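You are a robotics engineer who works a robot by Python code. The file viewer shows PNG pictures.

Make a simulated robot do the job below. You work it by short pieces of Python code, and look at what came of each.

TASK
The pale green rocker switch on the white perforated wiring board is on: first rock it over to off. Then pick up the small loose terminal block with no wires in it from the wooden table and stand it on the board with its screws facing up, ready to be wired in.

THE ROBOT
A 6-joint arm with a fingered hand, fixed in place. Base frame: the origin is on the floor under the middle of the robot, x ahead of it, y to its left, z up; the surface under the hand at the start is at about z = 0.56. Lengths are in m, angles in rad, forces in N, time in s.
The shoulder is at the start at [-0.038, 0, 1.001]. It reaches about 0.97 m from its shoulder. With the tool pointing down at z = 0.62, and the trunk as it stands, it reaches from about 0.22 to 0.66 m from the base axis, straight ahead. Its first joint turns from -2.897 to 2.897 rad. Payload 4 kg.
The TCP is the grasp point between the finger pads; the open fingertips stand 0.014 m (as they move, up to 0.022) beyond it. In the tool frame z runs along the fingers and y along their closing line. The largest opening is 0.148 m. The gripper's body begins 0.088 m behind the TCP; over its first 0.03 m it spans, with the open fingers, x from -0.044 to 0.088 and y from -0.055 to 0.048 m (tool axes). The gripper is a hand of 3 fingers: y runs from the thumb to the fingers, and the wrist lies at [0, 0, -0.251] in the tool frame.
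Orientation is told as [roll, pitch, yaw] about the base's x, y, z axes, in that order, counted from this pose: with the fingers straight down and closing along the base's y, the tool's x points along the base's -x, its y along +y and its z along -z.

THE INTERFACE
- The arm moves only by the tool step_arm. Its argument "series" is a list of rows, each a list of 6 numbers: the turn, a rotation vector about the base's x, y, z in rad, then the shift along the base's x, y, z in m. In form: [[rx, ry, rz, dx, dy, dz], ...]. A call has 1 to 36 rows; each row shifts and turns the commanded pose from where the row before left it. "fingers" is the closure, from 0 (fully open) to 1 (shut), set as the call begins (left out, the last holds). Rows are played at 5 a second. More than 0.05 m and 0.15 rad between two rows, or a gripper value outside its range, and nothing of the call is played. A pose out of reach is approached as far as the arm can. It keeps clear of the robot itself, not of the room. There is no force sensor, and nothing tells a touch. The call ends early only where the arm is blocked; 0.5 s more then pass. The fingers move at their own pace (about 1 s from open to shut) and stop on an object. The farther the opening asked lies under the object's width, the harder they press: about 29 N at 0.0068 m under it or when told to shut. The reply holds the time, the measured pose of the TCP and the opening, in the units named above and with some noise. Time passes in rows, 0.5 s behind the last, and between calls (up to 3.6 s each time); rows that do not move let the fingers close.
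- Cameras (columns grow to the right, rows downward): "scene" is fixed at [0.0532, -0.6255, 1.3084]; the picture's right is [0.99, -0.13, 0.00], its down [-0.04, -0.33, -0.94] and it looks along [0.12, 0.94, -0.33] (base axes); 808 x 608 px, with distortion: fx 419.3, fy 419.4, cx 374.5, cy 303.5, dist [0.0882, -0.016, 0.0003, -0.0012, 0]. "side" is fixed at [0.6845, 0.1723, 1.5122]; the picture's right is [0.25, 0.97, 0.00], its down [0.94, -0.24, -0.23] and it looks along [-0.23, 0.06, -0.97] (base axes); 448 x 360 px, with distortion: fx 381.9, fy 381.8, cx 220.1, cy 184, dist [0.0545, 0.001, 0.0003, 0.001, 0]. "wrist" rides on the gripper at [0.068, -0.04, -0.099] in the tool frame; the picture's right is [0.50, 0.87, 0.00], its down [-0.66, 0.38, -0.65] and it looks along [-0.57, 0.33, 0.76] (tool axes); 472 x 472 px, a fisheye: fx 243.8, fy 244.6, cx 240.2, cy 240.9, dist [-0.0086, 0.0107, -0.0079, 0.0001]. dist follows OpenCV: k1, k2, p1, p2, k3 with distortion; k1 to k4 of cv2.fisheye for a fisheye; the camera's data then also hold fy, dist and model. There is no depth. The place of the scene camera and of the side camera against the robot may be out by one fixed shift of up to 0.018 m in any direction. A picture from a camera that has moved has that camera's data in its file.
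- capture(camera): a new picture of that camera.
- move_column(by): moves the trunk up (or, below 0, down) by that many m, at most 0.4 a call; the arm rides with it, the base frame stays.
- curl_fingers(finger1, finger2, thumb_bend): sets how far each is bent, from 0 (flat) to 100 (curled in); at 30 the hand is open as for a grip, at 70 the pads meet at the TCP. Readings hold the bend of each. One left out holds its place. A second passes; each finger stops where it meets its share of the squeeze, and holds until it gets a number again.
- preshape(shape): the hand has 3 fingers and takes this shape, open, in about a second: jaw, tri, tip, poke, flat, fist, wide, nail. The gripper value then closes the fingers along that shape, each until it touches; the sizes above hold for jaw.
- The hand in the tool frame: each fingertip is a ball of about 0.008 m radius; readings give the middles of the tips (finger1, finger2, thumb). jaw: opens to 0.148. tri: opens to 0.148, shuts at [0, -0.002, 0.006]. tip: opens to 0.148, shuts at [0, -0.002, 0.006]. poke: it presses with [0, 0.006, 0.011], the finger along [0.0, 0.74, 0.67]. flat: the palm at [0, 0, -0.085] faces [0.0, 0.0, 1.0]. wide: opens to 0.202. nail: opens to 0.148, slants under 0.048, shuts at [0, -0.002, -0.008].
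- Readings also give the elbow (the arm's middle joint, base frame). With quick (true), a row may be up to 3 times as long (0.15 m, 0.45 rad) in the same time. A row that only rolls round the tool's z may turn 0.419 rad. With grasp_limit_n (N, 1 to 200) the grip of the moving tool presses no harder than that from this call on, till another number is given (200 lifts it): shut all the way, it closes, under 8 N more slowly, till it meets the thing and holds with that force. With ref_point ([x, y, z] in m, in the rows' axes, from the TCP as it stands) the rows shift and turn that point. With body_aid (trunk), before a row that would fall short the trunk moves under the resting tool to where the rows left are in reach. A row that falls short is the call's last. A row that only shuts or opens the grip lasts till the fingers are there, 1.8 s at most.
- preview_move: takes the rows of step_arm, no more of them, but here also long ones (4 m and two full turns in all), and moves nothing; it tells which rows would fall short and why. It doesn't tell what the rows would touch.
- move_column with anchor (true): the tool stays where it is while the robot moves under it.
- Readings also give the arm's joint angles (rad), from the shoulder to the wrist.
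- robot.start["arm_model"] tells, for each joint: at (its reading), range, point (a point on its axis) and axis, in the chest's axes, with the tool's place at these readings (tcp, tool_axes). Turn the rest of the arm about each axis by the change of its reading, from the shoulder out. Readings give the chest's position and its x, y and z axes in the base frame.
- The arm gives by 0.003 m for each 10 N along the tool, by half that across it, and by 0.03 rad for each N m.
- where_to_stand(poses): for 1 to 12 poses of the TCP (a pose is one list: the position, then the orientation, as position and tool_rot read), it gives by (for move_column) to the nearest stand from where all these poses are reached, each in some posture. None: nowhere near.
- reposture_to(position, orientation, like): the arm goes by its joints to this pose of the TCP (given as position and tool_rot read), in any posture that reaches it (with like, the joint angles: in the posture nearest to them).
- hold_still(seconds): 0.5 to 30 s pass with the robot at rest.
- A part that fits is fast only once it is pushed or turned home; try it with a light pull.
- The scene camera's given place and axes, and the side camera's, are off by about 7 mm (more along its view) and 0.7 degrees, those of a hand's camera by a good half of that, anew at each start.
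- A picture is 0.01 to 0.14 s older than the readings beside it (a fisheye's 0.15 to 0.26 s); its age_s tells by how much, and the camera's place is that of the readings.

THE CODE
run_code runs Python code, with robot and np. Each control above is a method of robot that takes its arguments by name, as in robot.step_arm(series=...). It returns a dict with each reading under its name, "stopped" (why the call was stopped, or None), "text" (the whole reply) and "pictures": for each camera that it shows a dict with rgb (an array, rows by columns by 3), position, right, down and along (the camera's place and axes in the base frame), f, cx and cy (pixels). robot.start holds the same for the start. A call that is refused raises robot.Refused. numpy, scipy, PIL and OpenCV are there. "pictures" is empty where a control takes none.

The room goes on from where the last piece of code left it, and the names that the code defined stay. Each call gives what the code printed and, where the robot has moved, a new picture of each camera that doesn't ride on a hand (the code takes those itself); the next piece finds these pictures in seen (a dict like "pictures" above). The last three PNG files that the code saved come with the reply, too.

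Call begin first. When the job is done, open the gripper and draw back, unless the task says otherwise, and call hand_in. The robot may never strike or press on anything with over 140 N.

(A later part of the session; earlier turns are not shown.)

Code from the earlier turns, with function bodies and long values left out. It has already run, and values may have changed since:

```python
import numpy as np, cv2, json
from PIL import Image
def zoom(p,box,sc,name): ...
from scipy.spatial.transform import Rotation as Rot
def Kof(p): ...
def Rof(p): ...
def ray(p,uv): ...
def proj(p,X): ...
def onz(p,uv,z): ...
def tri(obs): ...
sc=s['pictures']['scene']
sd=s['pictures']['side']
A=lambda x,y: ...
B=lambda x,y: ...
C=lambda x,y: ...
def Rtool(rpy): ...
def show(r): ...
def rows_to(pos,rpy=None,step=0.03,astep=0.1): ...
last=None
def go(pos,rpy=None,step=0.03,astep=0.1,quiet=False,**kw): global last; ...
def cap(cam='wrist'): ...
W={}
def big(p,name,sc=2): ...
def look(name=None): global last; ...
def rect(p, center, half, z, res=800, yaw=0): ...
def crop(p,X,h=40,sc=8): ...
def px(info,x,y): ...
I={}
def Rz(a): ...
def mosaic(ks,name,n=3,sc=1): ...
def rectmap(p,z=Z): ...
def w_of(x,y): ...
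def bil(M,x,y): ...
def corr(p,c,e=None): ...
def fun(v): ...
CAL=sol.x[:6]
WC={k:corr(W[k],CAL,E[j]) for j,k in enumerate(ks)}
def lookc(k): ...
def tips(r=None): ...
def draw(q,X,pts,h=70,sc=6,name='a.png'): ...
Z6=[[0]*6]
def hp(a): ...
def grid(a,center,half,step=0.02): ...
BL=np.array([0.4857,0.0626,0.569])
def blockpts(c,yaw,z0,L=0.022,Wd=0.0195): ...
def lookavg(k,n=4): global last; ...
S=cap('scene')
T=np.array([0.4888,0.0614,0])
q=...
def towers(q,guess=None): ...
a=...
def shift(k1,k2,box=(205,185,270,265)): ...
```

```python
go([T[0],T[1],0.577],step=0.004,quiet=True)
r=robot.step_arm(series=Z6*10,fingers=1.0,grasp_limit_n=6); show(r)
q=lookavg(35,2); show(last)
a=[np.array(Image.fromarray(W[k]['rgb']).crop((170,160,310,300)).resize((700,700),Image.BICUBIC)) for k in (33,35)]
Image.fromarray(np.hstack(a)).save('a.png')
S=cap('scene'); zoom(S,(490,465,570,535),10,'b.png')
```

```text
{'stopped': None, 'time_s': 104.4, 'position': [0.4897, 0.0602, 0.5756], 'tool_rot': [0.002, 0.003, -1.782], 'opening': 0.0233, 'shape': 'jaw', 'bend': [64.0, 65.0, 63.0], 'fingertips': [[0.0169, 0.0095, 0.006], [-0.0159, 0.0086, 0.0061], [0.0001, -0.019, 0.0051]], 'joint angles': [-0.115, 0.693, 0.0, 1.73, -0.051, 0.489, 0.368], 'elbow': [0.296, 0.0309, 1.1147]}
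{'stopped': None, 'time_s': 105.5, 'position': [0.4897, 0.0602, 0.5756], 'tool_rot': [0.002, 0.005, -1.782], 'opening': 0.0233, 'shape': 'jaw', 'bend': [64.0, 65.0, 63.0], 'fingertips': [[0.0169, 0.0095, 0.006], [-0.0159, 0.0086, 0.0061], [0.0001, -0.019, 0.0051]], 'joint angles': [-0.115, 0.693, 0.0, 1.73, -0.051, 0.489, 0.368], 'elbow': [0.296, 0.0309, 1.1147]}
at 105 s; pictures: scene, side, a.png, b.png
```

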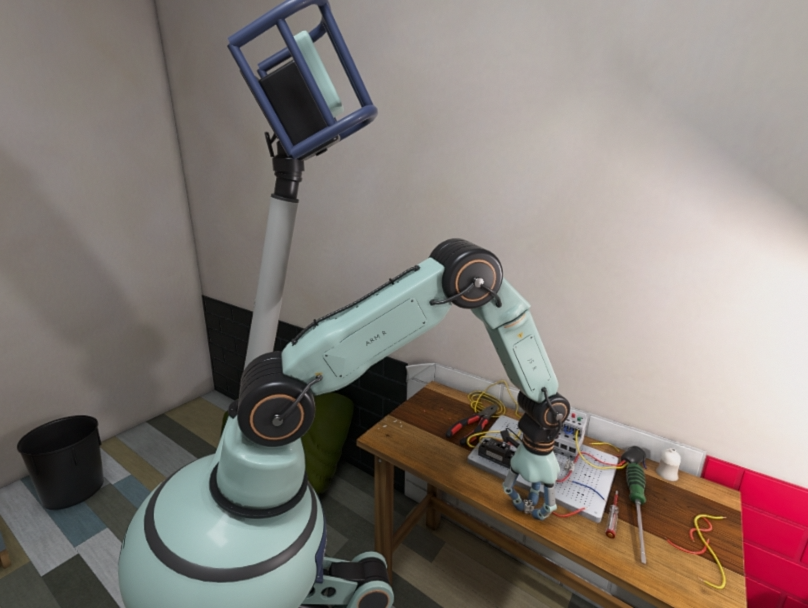

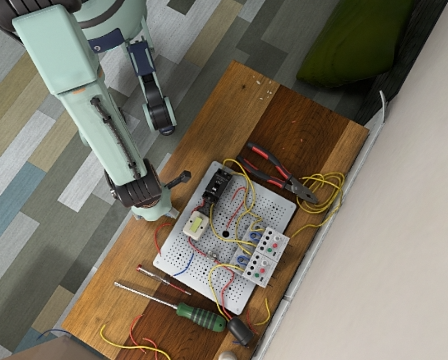

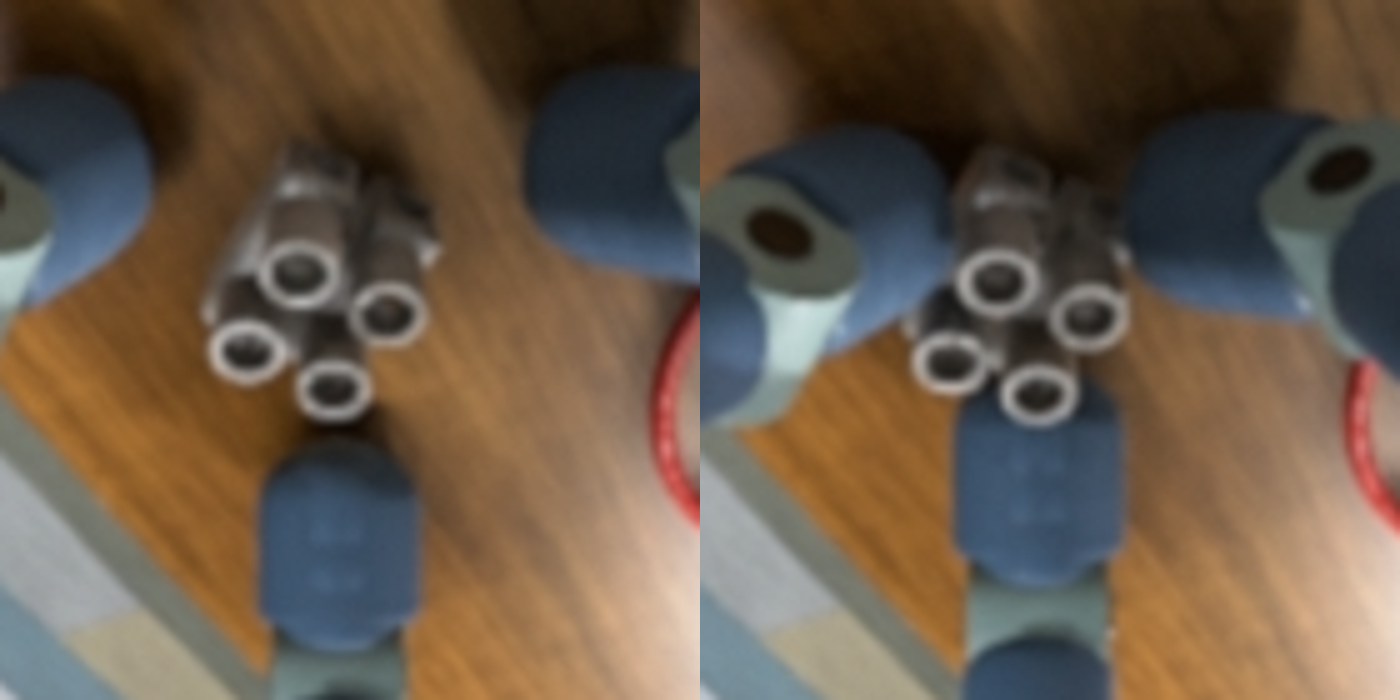

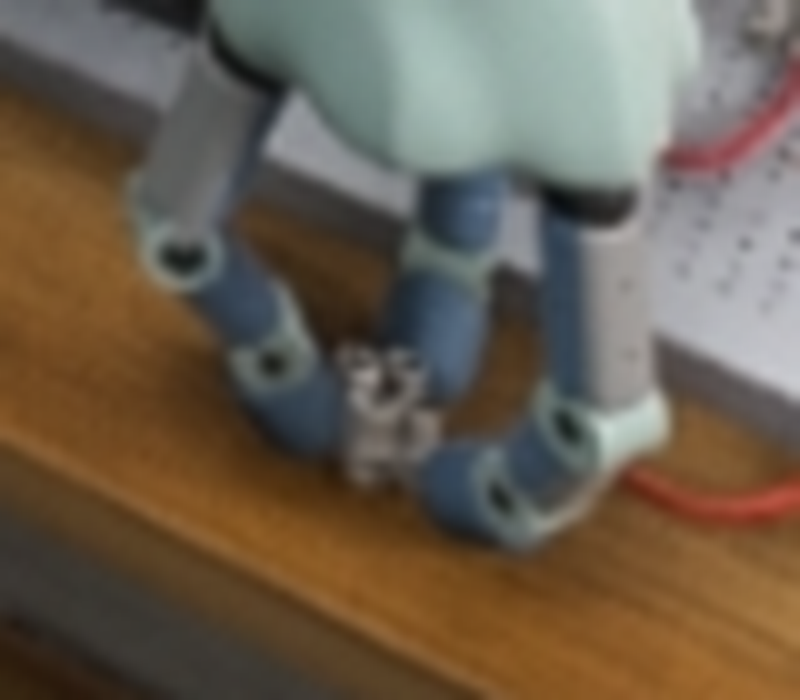

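```python
go([T[0],T[1],0.587],step=0.002)
q=lookavg(36,3); show(last)
a=[np.array(Image.fromarray(W[k]['rgb']).crop((170,160,310,300)).resize((700,700),Image.BICUBIC)) for k in (35,36)]
Image.fromarray(np.hstack(a)).save('a.png')
print(shift(35,36,(215,205,258,248)))
S=cap('scene'); zoom(S,(490,465,570,535),10,'b.png')
```

```text
{'stopped': None, 'time_s': 106.7, 'position': [0.4886, 0.0602, 0.5861], 'tool_rot': [0.002, 0.005, -1.782], 'opening': 0.0233, 'shape': 'jaw', 'bend': [64.0, 65.0, 63.0], 'fingertips': [[0.0169, 0.0095, 0.006], [-0.0159, 0.0086, 0.0061], [0.0001, -0.019, 0.0051]], 'joint angles': [-0.115, 0.67, 0.0, 1.733, -0.051, 0.506, 0.368], 'elbow': [0.2895, 0.0282, 1.1195]}
{'stopped': None, 'time_s': 108.2, 'position': [0.4887, 0.0602, 0.586], 'tool_rot': [0.002, 0.005, -1.782], 'opening': 0.0225, 'shape': 'jaw', 'bend': [64.0, 65.0, 64.0], 'fingertips': [[0.0176, 0.0103, 0.0063], [-0.0159, 0.0086, 0.0061], [-0.0005, -0.0191, 0.006]], 'joint angles': [-0.115, 0.672, 0.0, 1.733, -0.051, 0.506, 0.368], 'elbow': [0.2895, 0.0282, 1.1195]}
(np.float64(-0.75), np.float64(-1.0), 0.94)
at 108 s; pictures: scene, side, a.png, b.png
```

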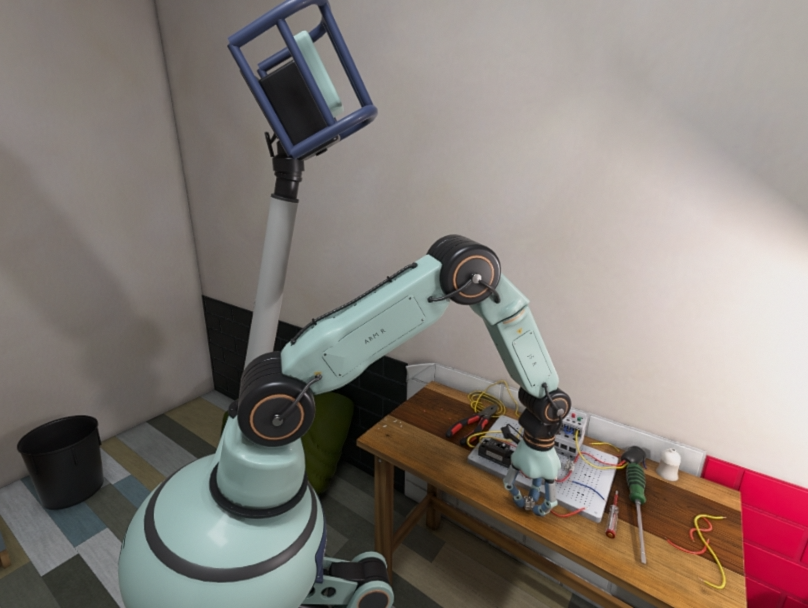

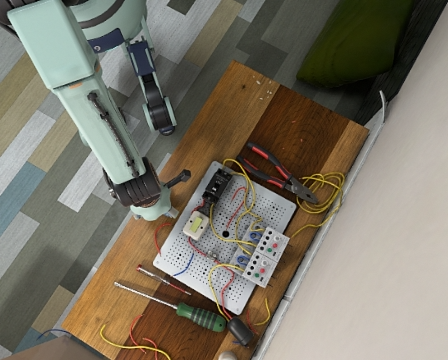

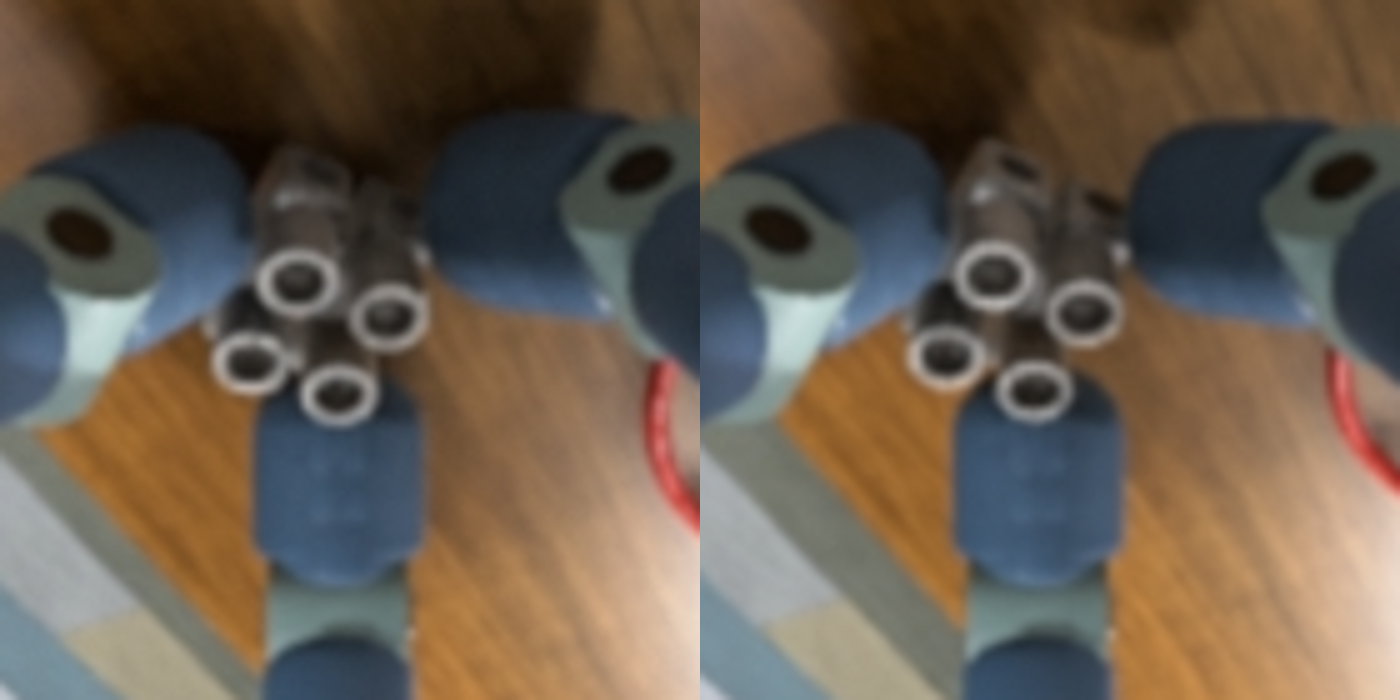

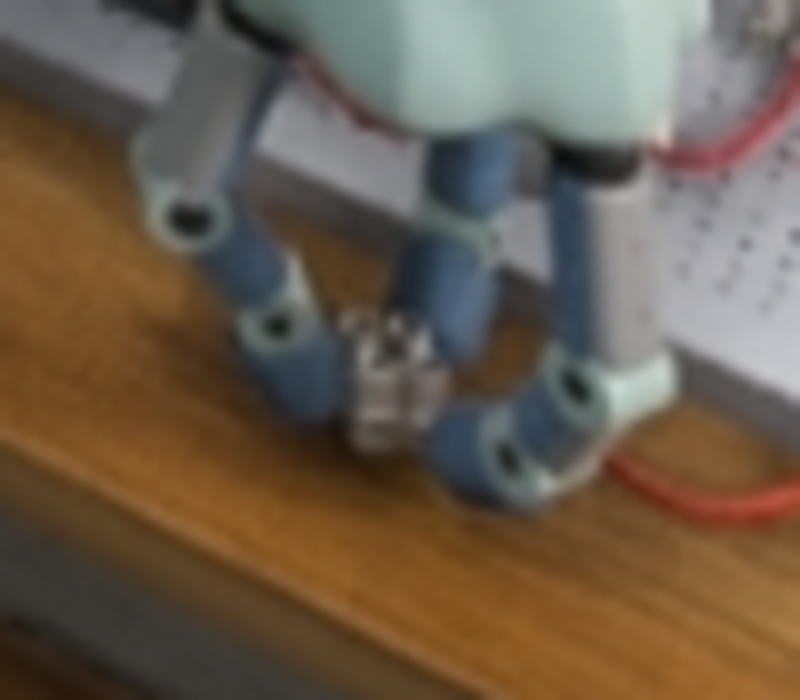

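```python
go([T[0],T[1],0.635],step=0.008,quiet=True)
q=lookc(37); print(shift(36,37,(218,208,256,246)),last['opening'])
YP=0.785
rows,_,_=rows_to([0.55,0.06,0.635],[0,0,YP],astep=0.1); rows+= [[0,0,0,0.064,0.016,0],[0,0,0,0,0,-0.046]]
print(robot.preview_move(series=rows)['text'])
a=[np.array(Image.fromarray(W[k]['rgb']).crop((170,160,310,300)).resize((700,700),Image.BICUBIC)) for k in (36,37)]
Image.fromarray(np.hstack(a)).save('a.png')
```

```text
(np.float64(0.0), np.float64(-0.25), 0.9) 0.0226
every row is in reach
fingertips at the last pose, as now bent (base frame): [[0.596, 0.069, 0.582], [0.62, 0.092, 0.582], [0.629, 0.061, 0.582]]
at 110 s; pictures: scene, side, a.png
```

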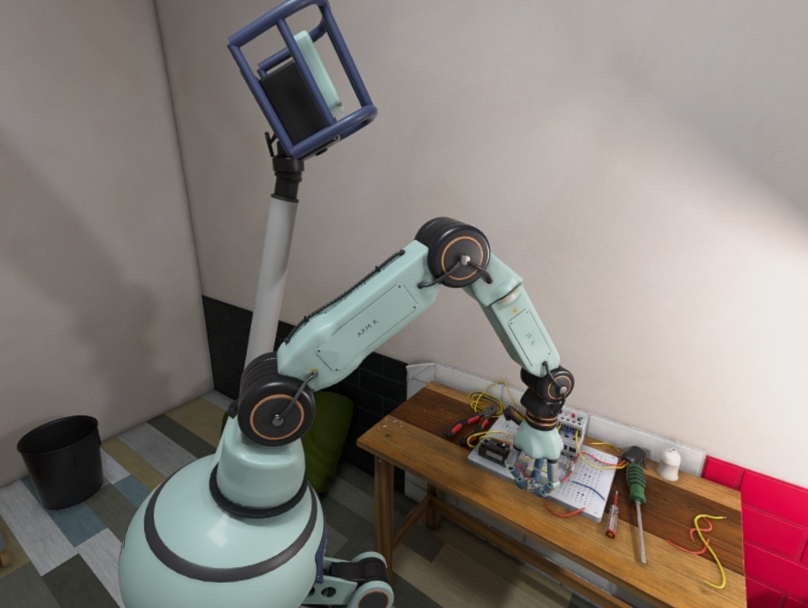

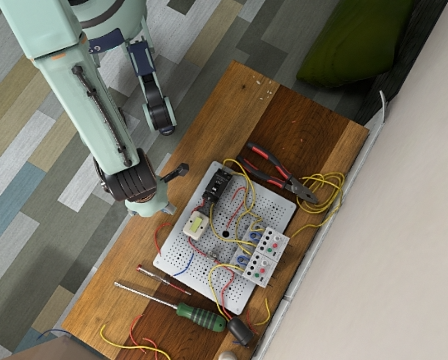

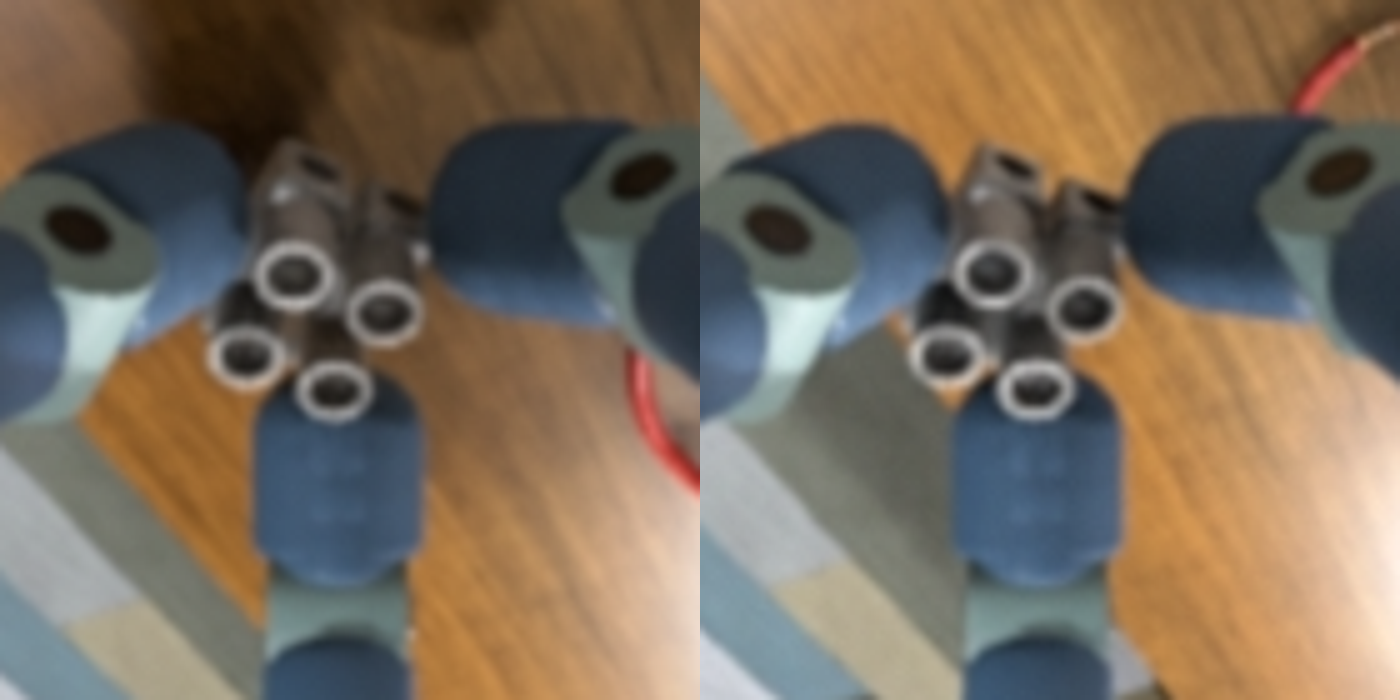

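```python
go([0.55,0.06,0.635],[0,0,YP],astep=0.1,quiet=True)
D=np.array([0.610,0.076])
go([D[0],D[1],0.635],step=0.015,quiet=True)
go([D[0],D[1],0.605],step=0.008)
q=lookc(38); print(shift(37,38,(218,208,256,246)),last['opening'],tips().round(4))
zoom(W[38],(120,100,360,340),4,'a.png')
S=cap('scene'); zoom(S,(520,440,620,530),9,'b.png')
```

```text
{'stopped': None, 'time_s': 118.6, 'position': [0.611, 0.0757, 0.6031], 'tool_rot': [0.003, 0.0, 0.781], 'opening': 0.0228, 'shape': 'jaw', 'bend': [64.0, 65.0, 64.0], 'fingertips': [[0.0164, 0.0101, 0.0048], [-0.0157, 0.0088, 0.0064], [-0.0005, -0.0191, 0.006]], 'joint angles': [-0.117, 0.887, 0.0, 1.155, -0.031, 0.873, -2.22], 'elbow': [0.3254, 0.0335, 1.049]}
(np.float64(0.75), np.float64(0.5), 0.52) 0.0224 [[0.5914 0.0717 0.5974]
 [0.6158 0.093  0.597 ]
 [0.6246 0.0625 0.5972]]
at 119 s; pictures: scene, side, a.png, b.png
```

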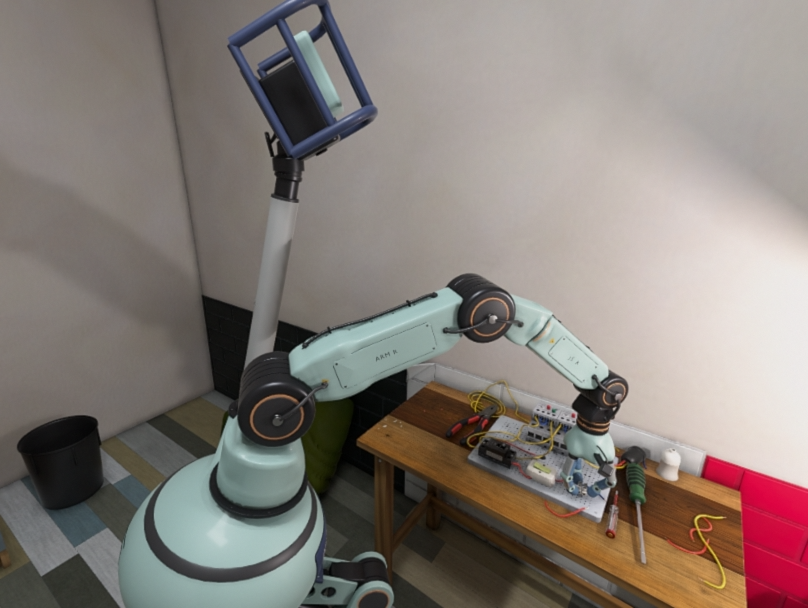

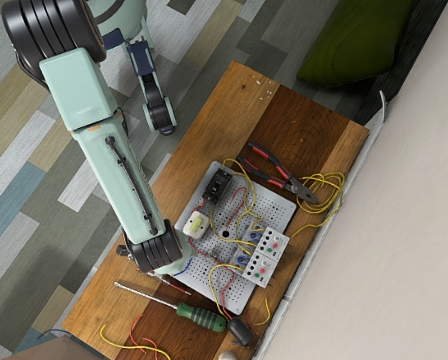

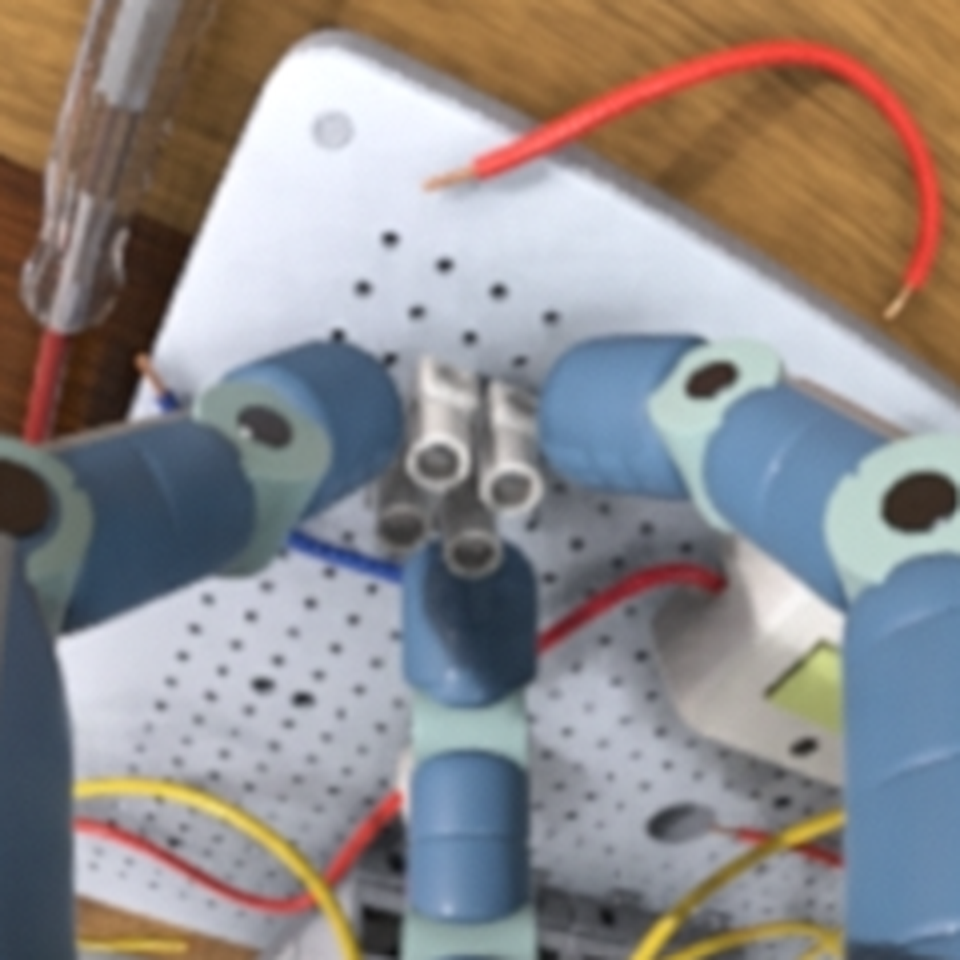

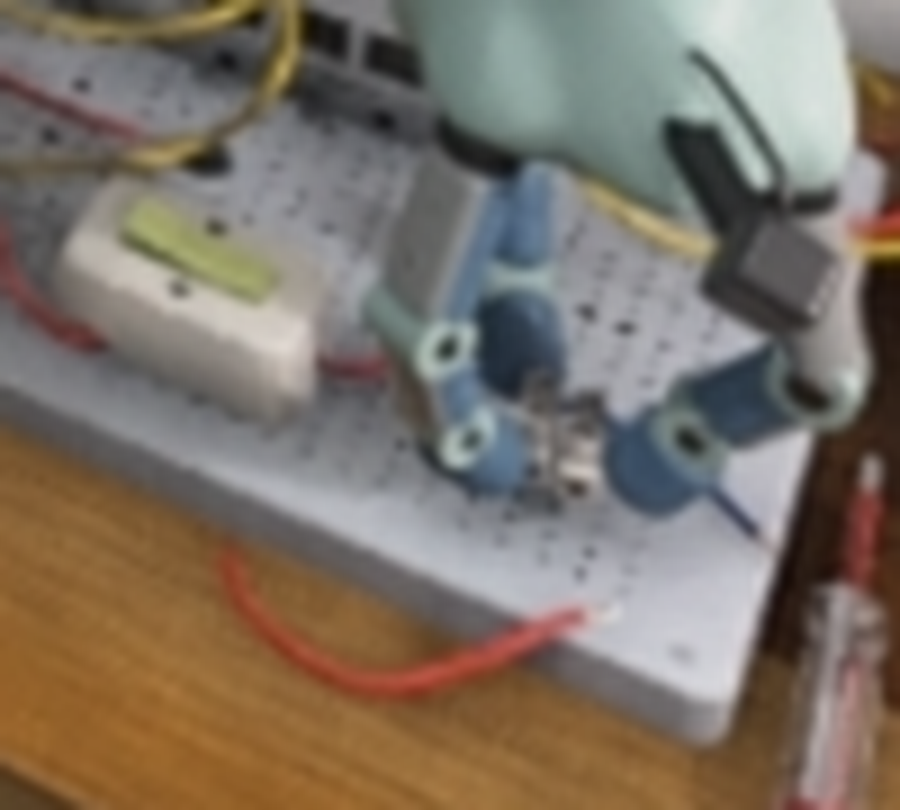

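```python
prev=None
for k,z in ((39,0.596),(40,0.594),(41,0.592),(42,0.5905)):
    go([D[0],D[1],z],step=0.003,quiet=True)
    q=lookavg(k,3); print(z,q['tcp'].round(4),q['rpy'],last['fingertips'],last['joint angles'])
    if prev: print('   board',shift(prev,k,(195,150,270,185)),'block',shift(prev,k,(218,205,256,246)))
    prev=k
a=[np.array(Image.fromarray(W[k]['rgb']).crop((180,150,300,270)).resize((600,600),Image.BICUBIC)) for k in (39,40,41,42)]
Image.fromarray(np.vstack([np.hstack(a[:2]),np.hstack(a[2:])])).save('a.png')
```

```text
0.596 [0.613  0.0745 0.5946] [ 0.003 -0.002  0.781] [[0.0166, 0.0108, 0.0059], [-0.0157, 0.0088, 0.0064], [-0.0005, -0.0191, 0.006]] [-0.115, 0.904, 0.0, 1.145, -0.031, 0.864, -2.22]
0.594 [0.6107 0.075  0.5938] [ 0.003 -0.002  0.781] [[0.0175, 0.0087, 0.0057], [-0.0148, 0.0107, 0.0061], [-0.0005, -0.0191, 0.006]] [-0.115, 0.908, 0.0, 1.145, -0.031, 0.862, -2.22]
   board (np.float64(-0.25), np.float64(1.25), 0.98) block (np.float64(0.0), np.float64(0.0), 1.0)
0.592 [0.6116 0.0741 0.5918] [ 0.003 -0.002  0.781] [[0.0172, 0.0095, 0.0057], [-0.0171, 0.0101, 0.006], [0.0, -0.018, 0.0058]] [-0.113, 0.911, 0.0, 1.145, -0.03, 0.859, -2.222]
   board (np.float64(0.0), np.float64(3.0), 0.94) block (np.float64(0.5), np.float64(0.125), 0.98)
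0.5905 [0.612  0.074  0.5897] [0.003 0.    0.781] [[0.0162, 0.0097, 0.0061], [-0.0141, 0.0096, 0.0066], [0.0, -0.018, 0.0058]] [-0.113, 0.913, 0.0, 1.143, -0.03, 0.859, -2.222]
   board (np.float64(-0.25), np.float64(0.875), 0.99) block (np.float64(-0.75), np.float64(0.5), 0.97)
at 128 s; pictures: scene, side, a.png
```

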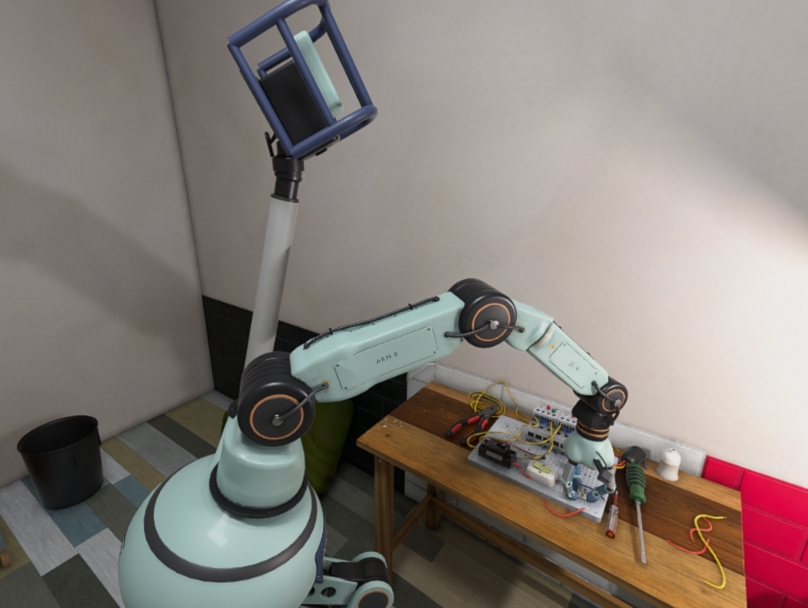

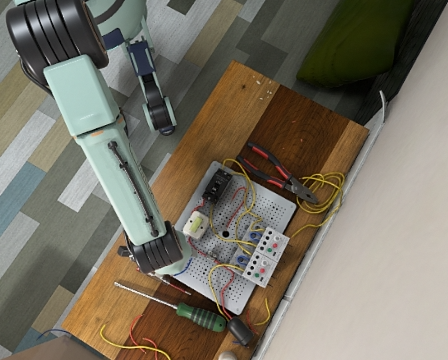

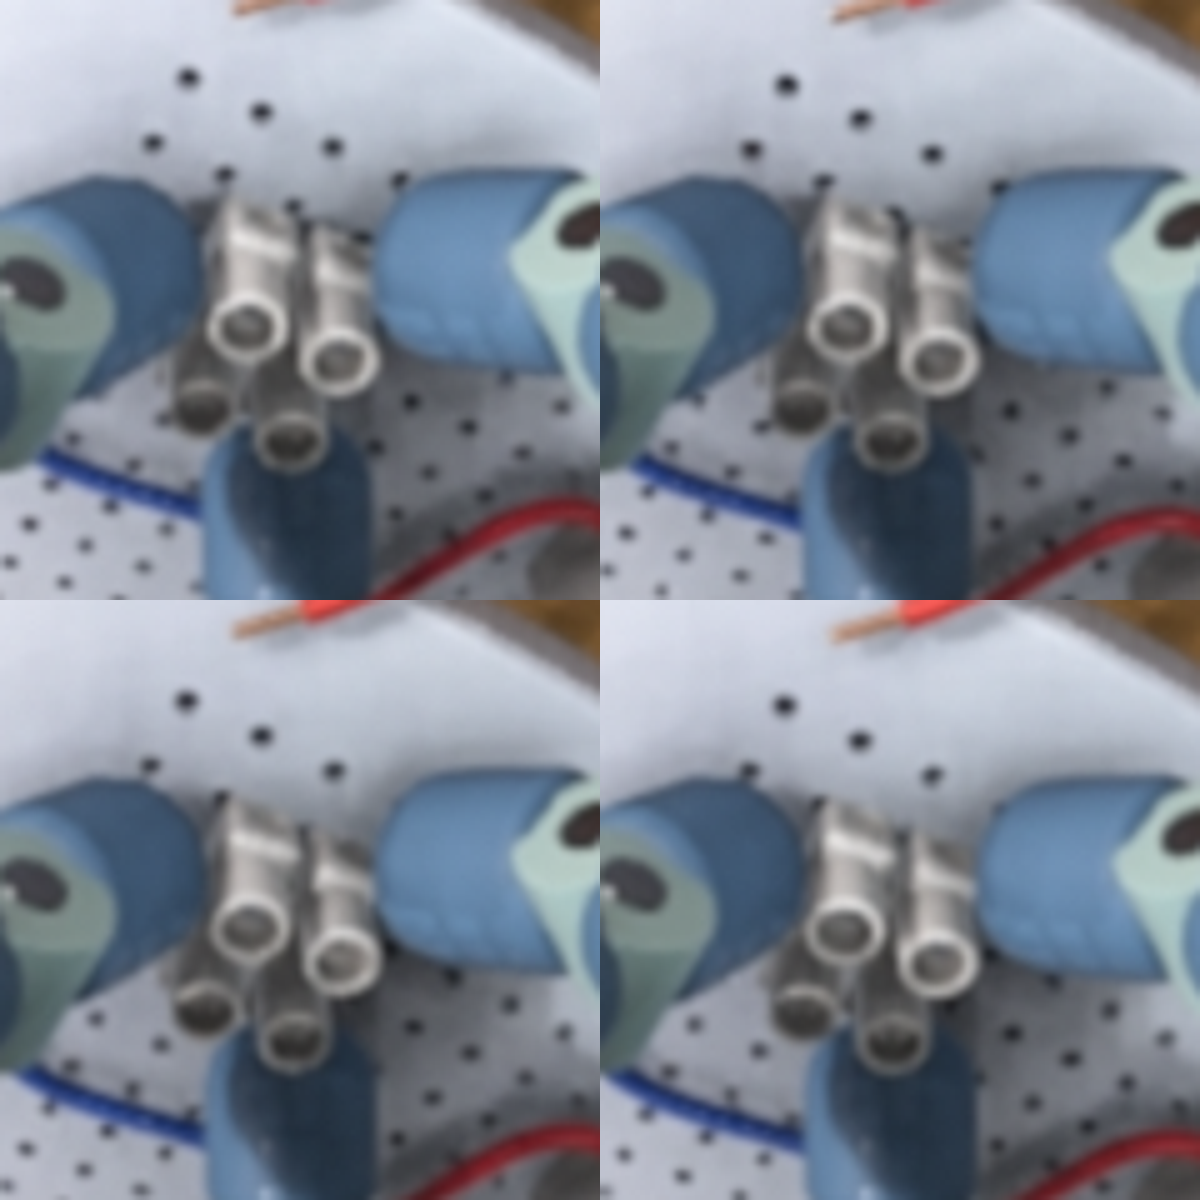

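```python
go([D[0],D[1],0.5897],step=0.003,quiet=True)
q=lookavg(43,3); print(q['tcp'].round(4),q['rpy'],last['fingertips'],last['joint angles'])
print('   board',shift(42,43,(195,150,270,185)),'block',shift(42,43,(218,205,256,246)))
a=[np.array(Image.fromarray(W[k]['rgb']).crop((180,150,300,270)).resize((720,720),Image.BICUBIC)) for k in (42,43)]
Image.fromarray(np.hstack(a)).save('a.png')
```

```text
[0.6118 0.0741 0.5895] [0.003 0.    0.781] [[0.0173, 0.0104, 0.0065], [-0.0141, 0.0096, 0.0066], [0.0007, -0.019, 0.006]] [-0.115, 0.913, 0.0, 1.143, -0.03, 0.857, -2.222]
   board (np.float64(-0.5), np.float64(-0.125), 1.0) block (np.float64(-0.75), np.float64(-0.25), 0.98)
at 130 s; pictures: scene, side, a.png
```

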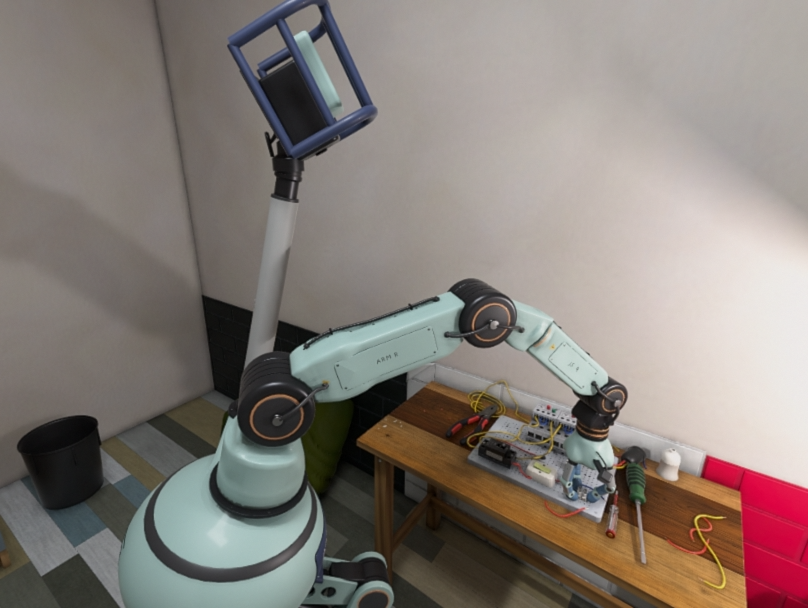

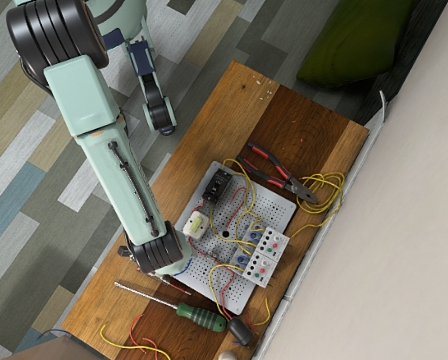

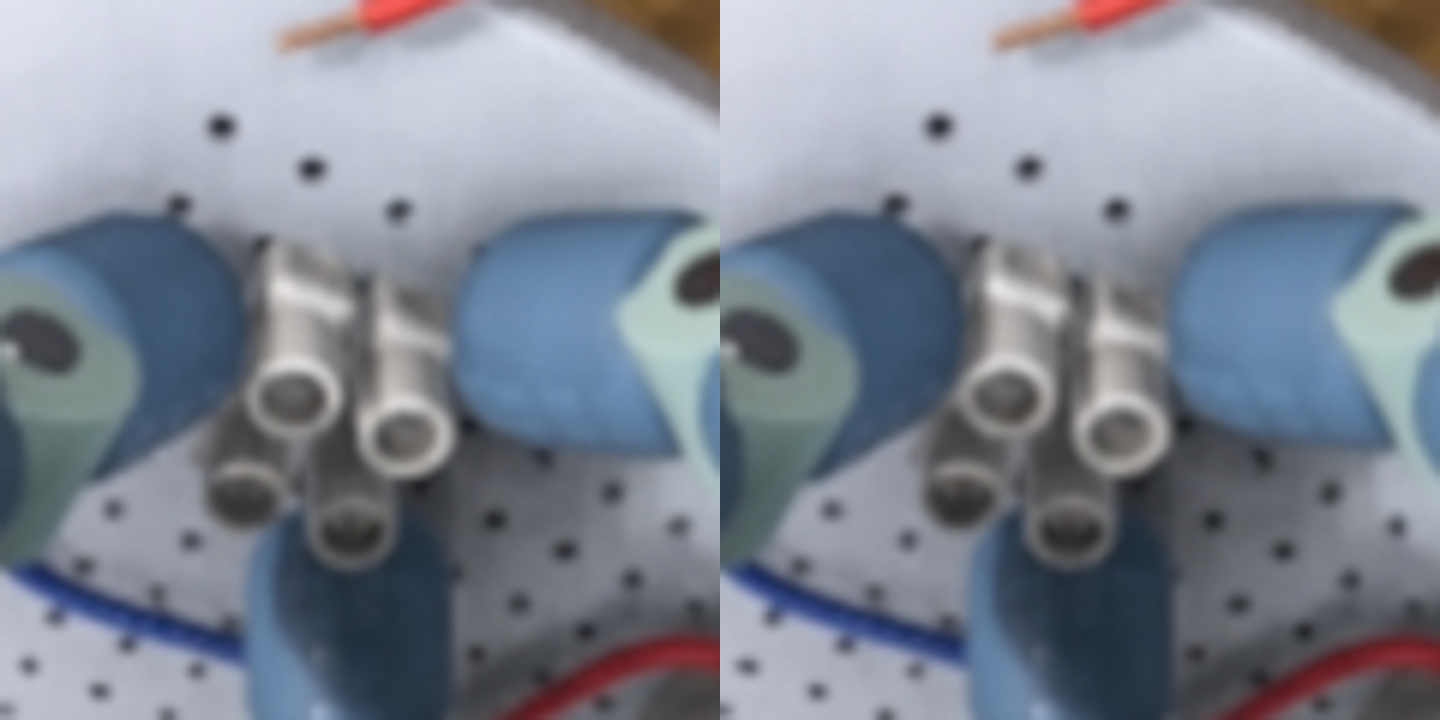

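```python
go([D[0],D[1],0.5904],step=0.003,quiet=True)
r=robot.step_arm(series=Z6*5,fingers=0.80); show(r)
r=robot.step_arm(series=Z6*4,fingers=0.74); show(r)
q=lookavg(44,2)
a=[np.array(Image.fromarray(W[k]['rgb']).crop((170,150,310,290)).resize((700,700),Image.BICUBIC)) for k in (43,44)]
Image.fromarray(np.hstack(a)).save('a.png')
S=cap('scene'); zoom(S,(520,440,620,530),9,'b.png')
```

```text
{'stopped': None, 'time_s': 131.7, 'position': [0.6117, 0.0738, 0.5895], 'tool_rot': [0.003, -0.002, 0.781], 'opening': 0.0294, 'shape': 'jaw', 'bend': [62.0, 62.0, 62.0], 'fingertips': [[0.0204, 0.0115, 0.0064], [-0.0196, 0.0111, 0.0067], [0.0002, -0.0231, 0.006]], 'joint angles': [-0.115, 0.913, 0.0, 1.145, -0.031, 0.855, -2.222], 'elbow': [0.3276, 0.0377, 1.0357]}
{'stopped': None, 'time_s': 132.9, 'position': [0.6117, 0.0738, 0.5895], 'tool_rot': [0.003, -0.002, 0.781], 'opening': 0.0375, 'shape': 'jaw', 'bend': [60.0, 60.0, 60.0], 'fingertips': [[0.0227, 0.0133, 0.0063], [-0.0229, 0.0122, 0.0063], [0.0004, -0.0275, 0.0055]], 'joint angles': [-0.115, 0.913, 0.0, 1.145, -0.031, 0.855, -2.222], 'elbow': [0.3276, 0.0377, 1.0357]}
at 134 s; pictures: scene, side, a.png, b.png
```

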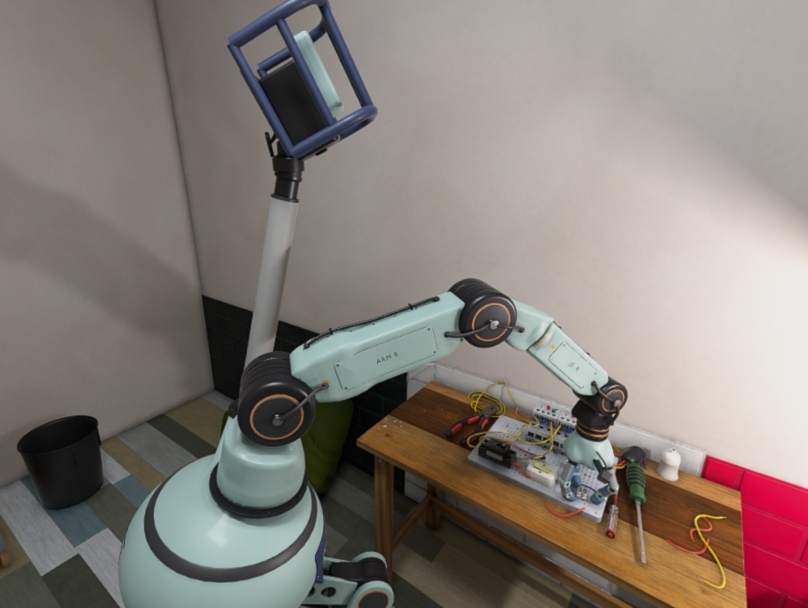

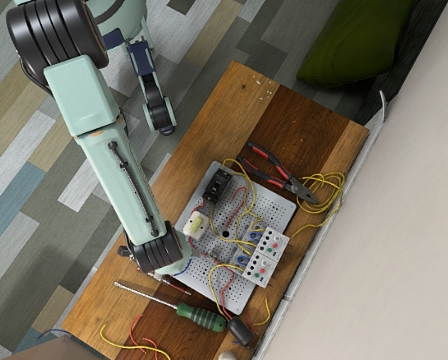

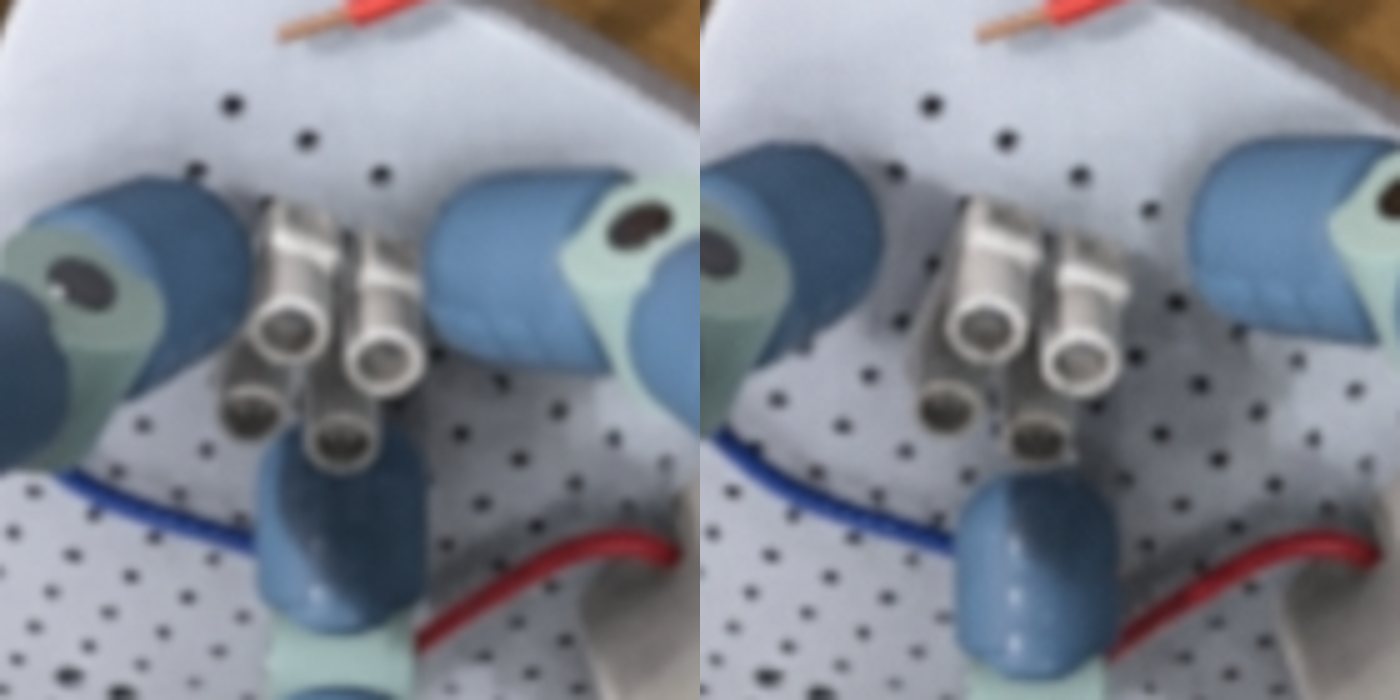

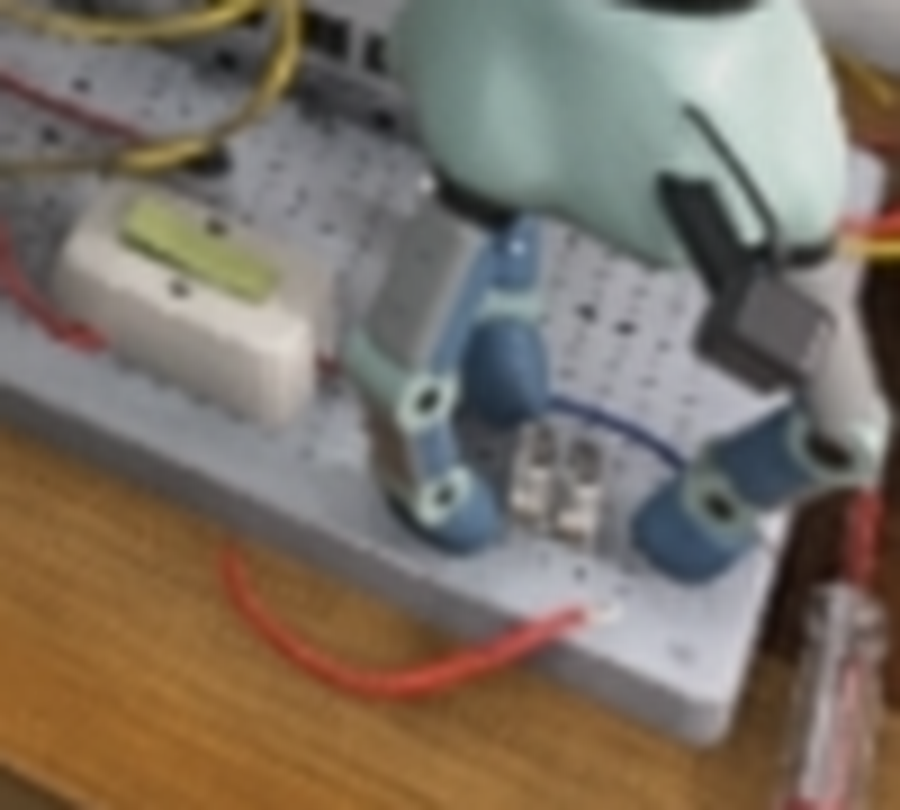

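```python
go([D[0]+0.001,D[1]-0.001,0.62],step=0.005,quiet=True)
go([D[0],D[1],0.70],step=0.02,quiet=True)
go([0.60,0.095,0.70],[0,0,0],fingers=0.0,quiet=True); q=lookavg(45,3)
go([0.42,0.14,0.84],[0,0,0]); robot.hold_still(seconds=2)
Image.fromarray(np.hstack([rect(WC[6],(0.56,0.11),0.11,0.58,res=800),rect(WC[45],(0.56,0.11),0.11,0.58,res=800)])).save('a.png')
S=cap('scene'); S2=cap('side')
f=lambda p,b,sc:np.array(Image.fromarray(p['rgb']).crop(b).resize(((b[2]-b[0])*sc,(b[3]-b[1])*sc),Image.LANCZOS))
Image.fromarray(np.vstack([f(sc,(430,375,740,595),3),f(S,(430,375,740,595),3)])).save('b.png')
Image.fromarray(np.hstack([f(sd,(100,130,350,360),3),f(S2,(100,130,350,360),3)])).save('c.png')
```

```text
{'stopped': None, 'time_s': 142.4, 'position': [0.4213, 0.1394, 0.839], 'tool_rot': [0.0, -0.007, 0.005], 'opening': 0.1476, 'shape': 'jaw', 'bend': [30.0, 30.0, 30.0], 'fingertips': [[0.0707, 0.0414, 0.0057], [-0.0716, 0.041, 0.0059], [-0.0004, -0.0818, 0.0062]], 'joint angles': [-0.34, 0.126, 0.0, 1.838, -0.094, 0.958, -1.19], 'elbow': [0.1332, 0.0307, 1.2556]}
at 144 s; pictures: scene, side, a.png, b.png, c.png
```

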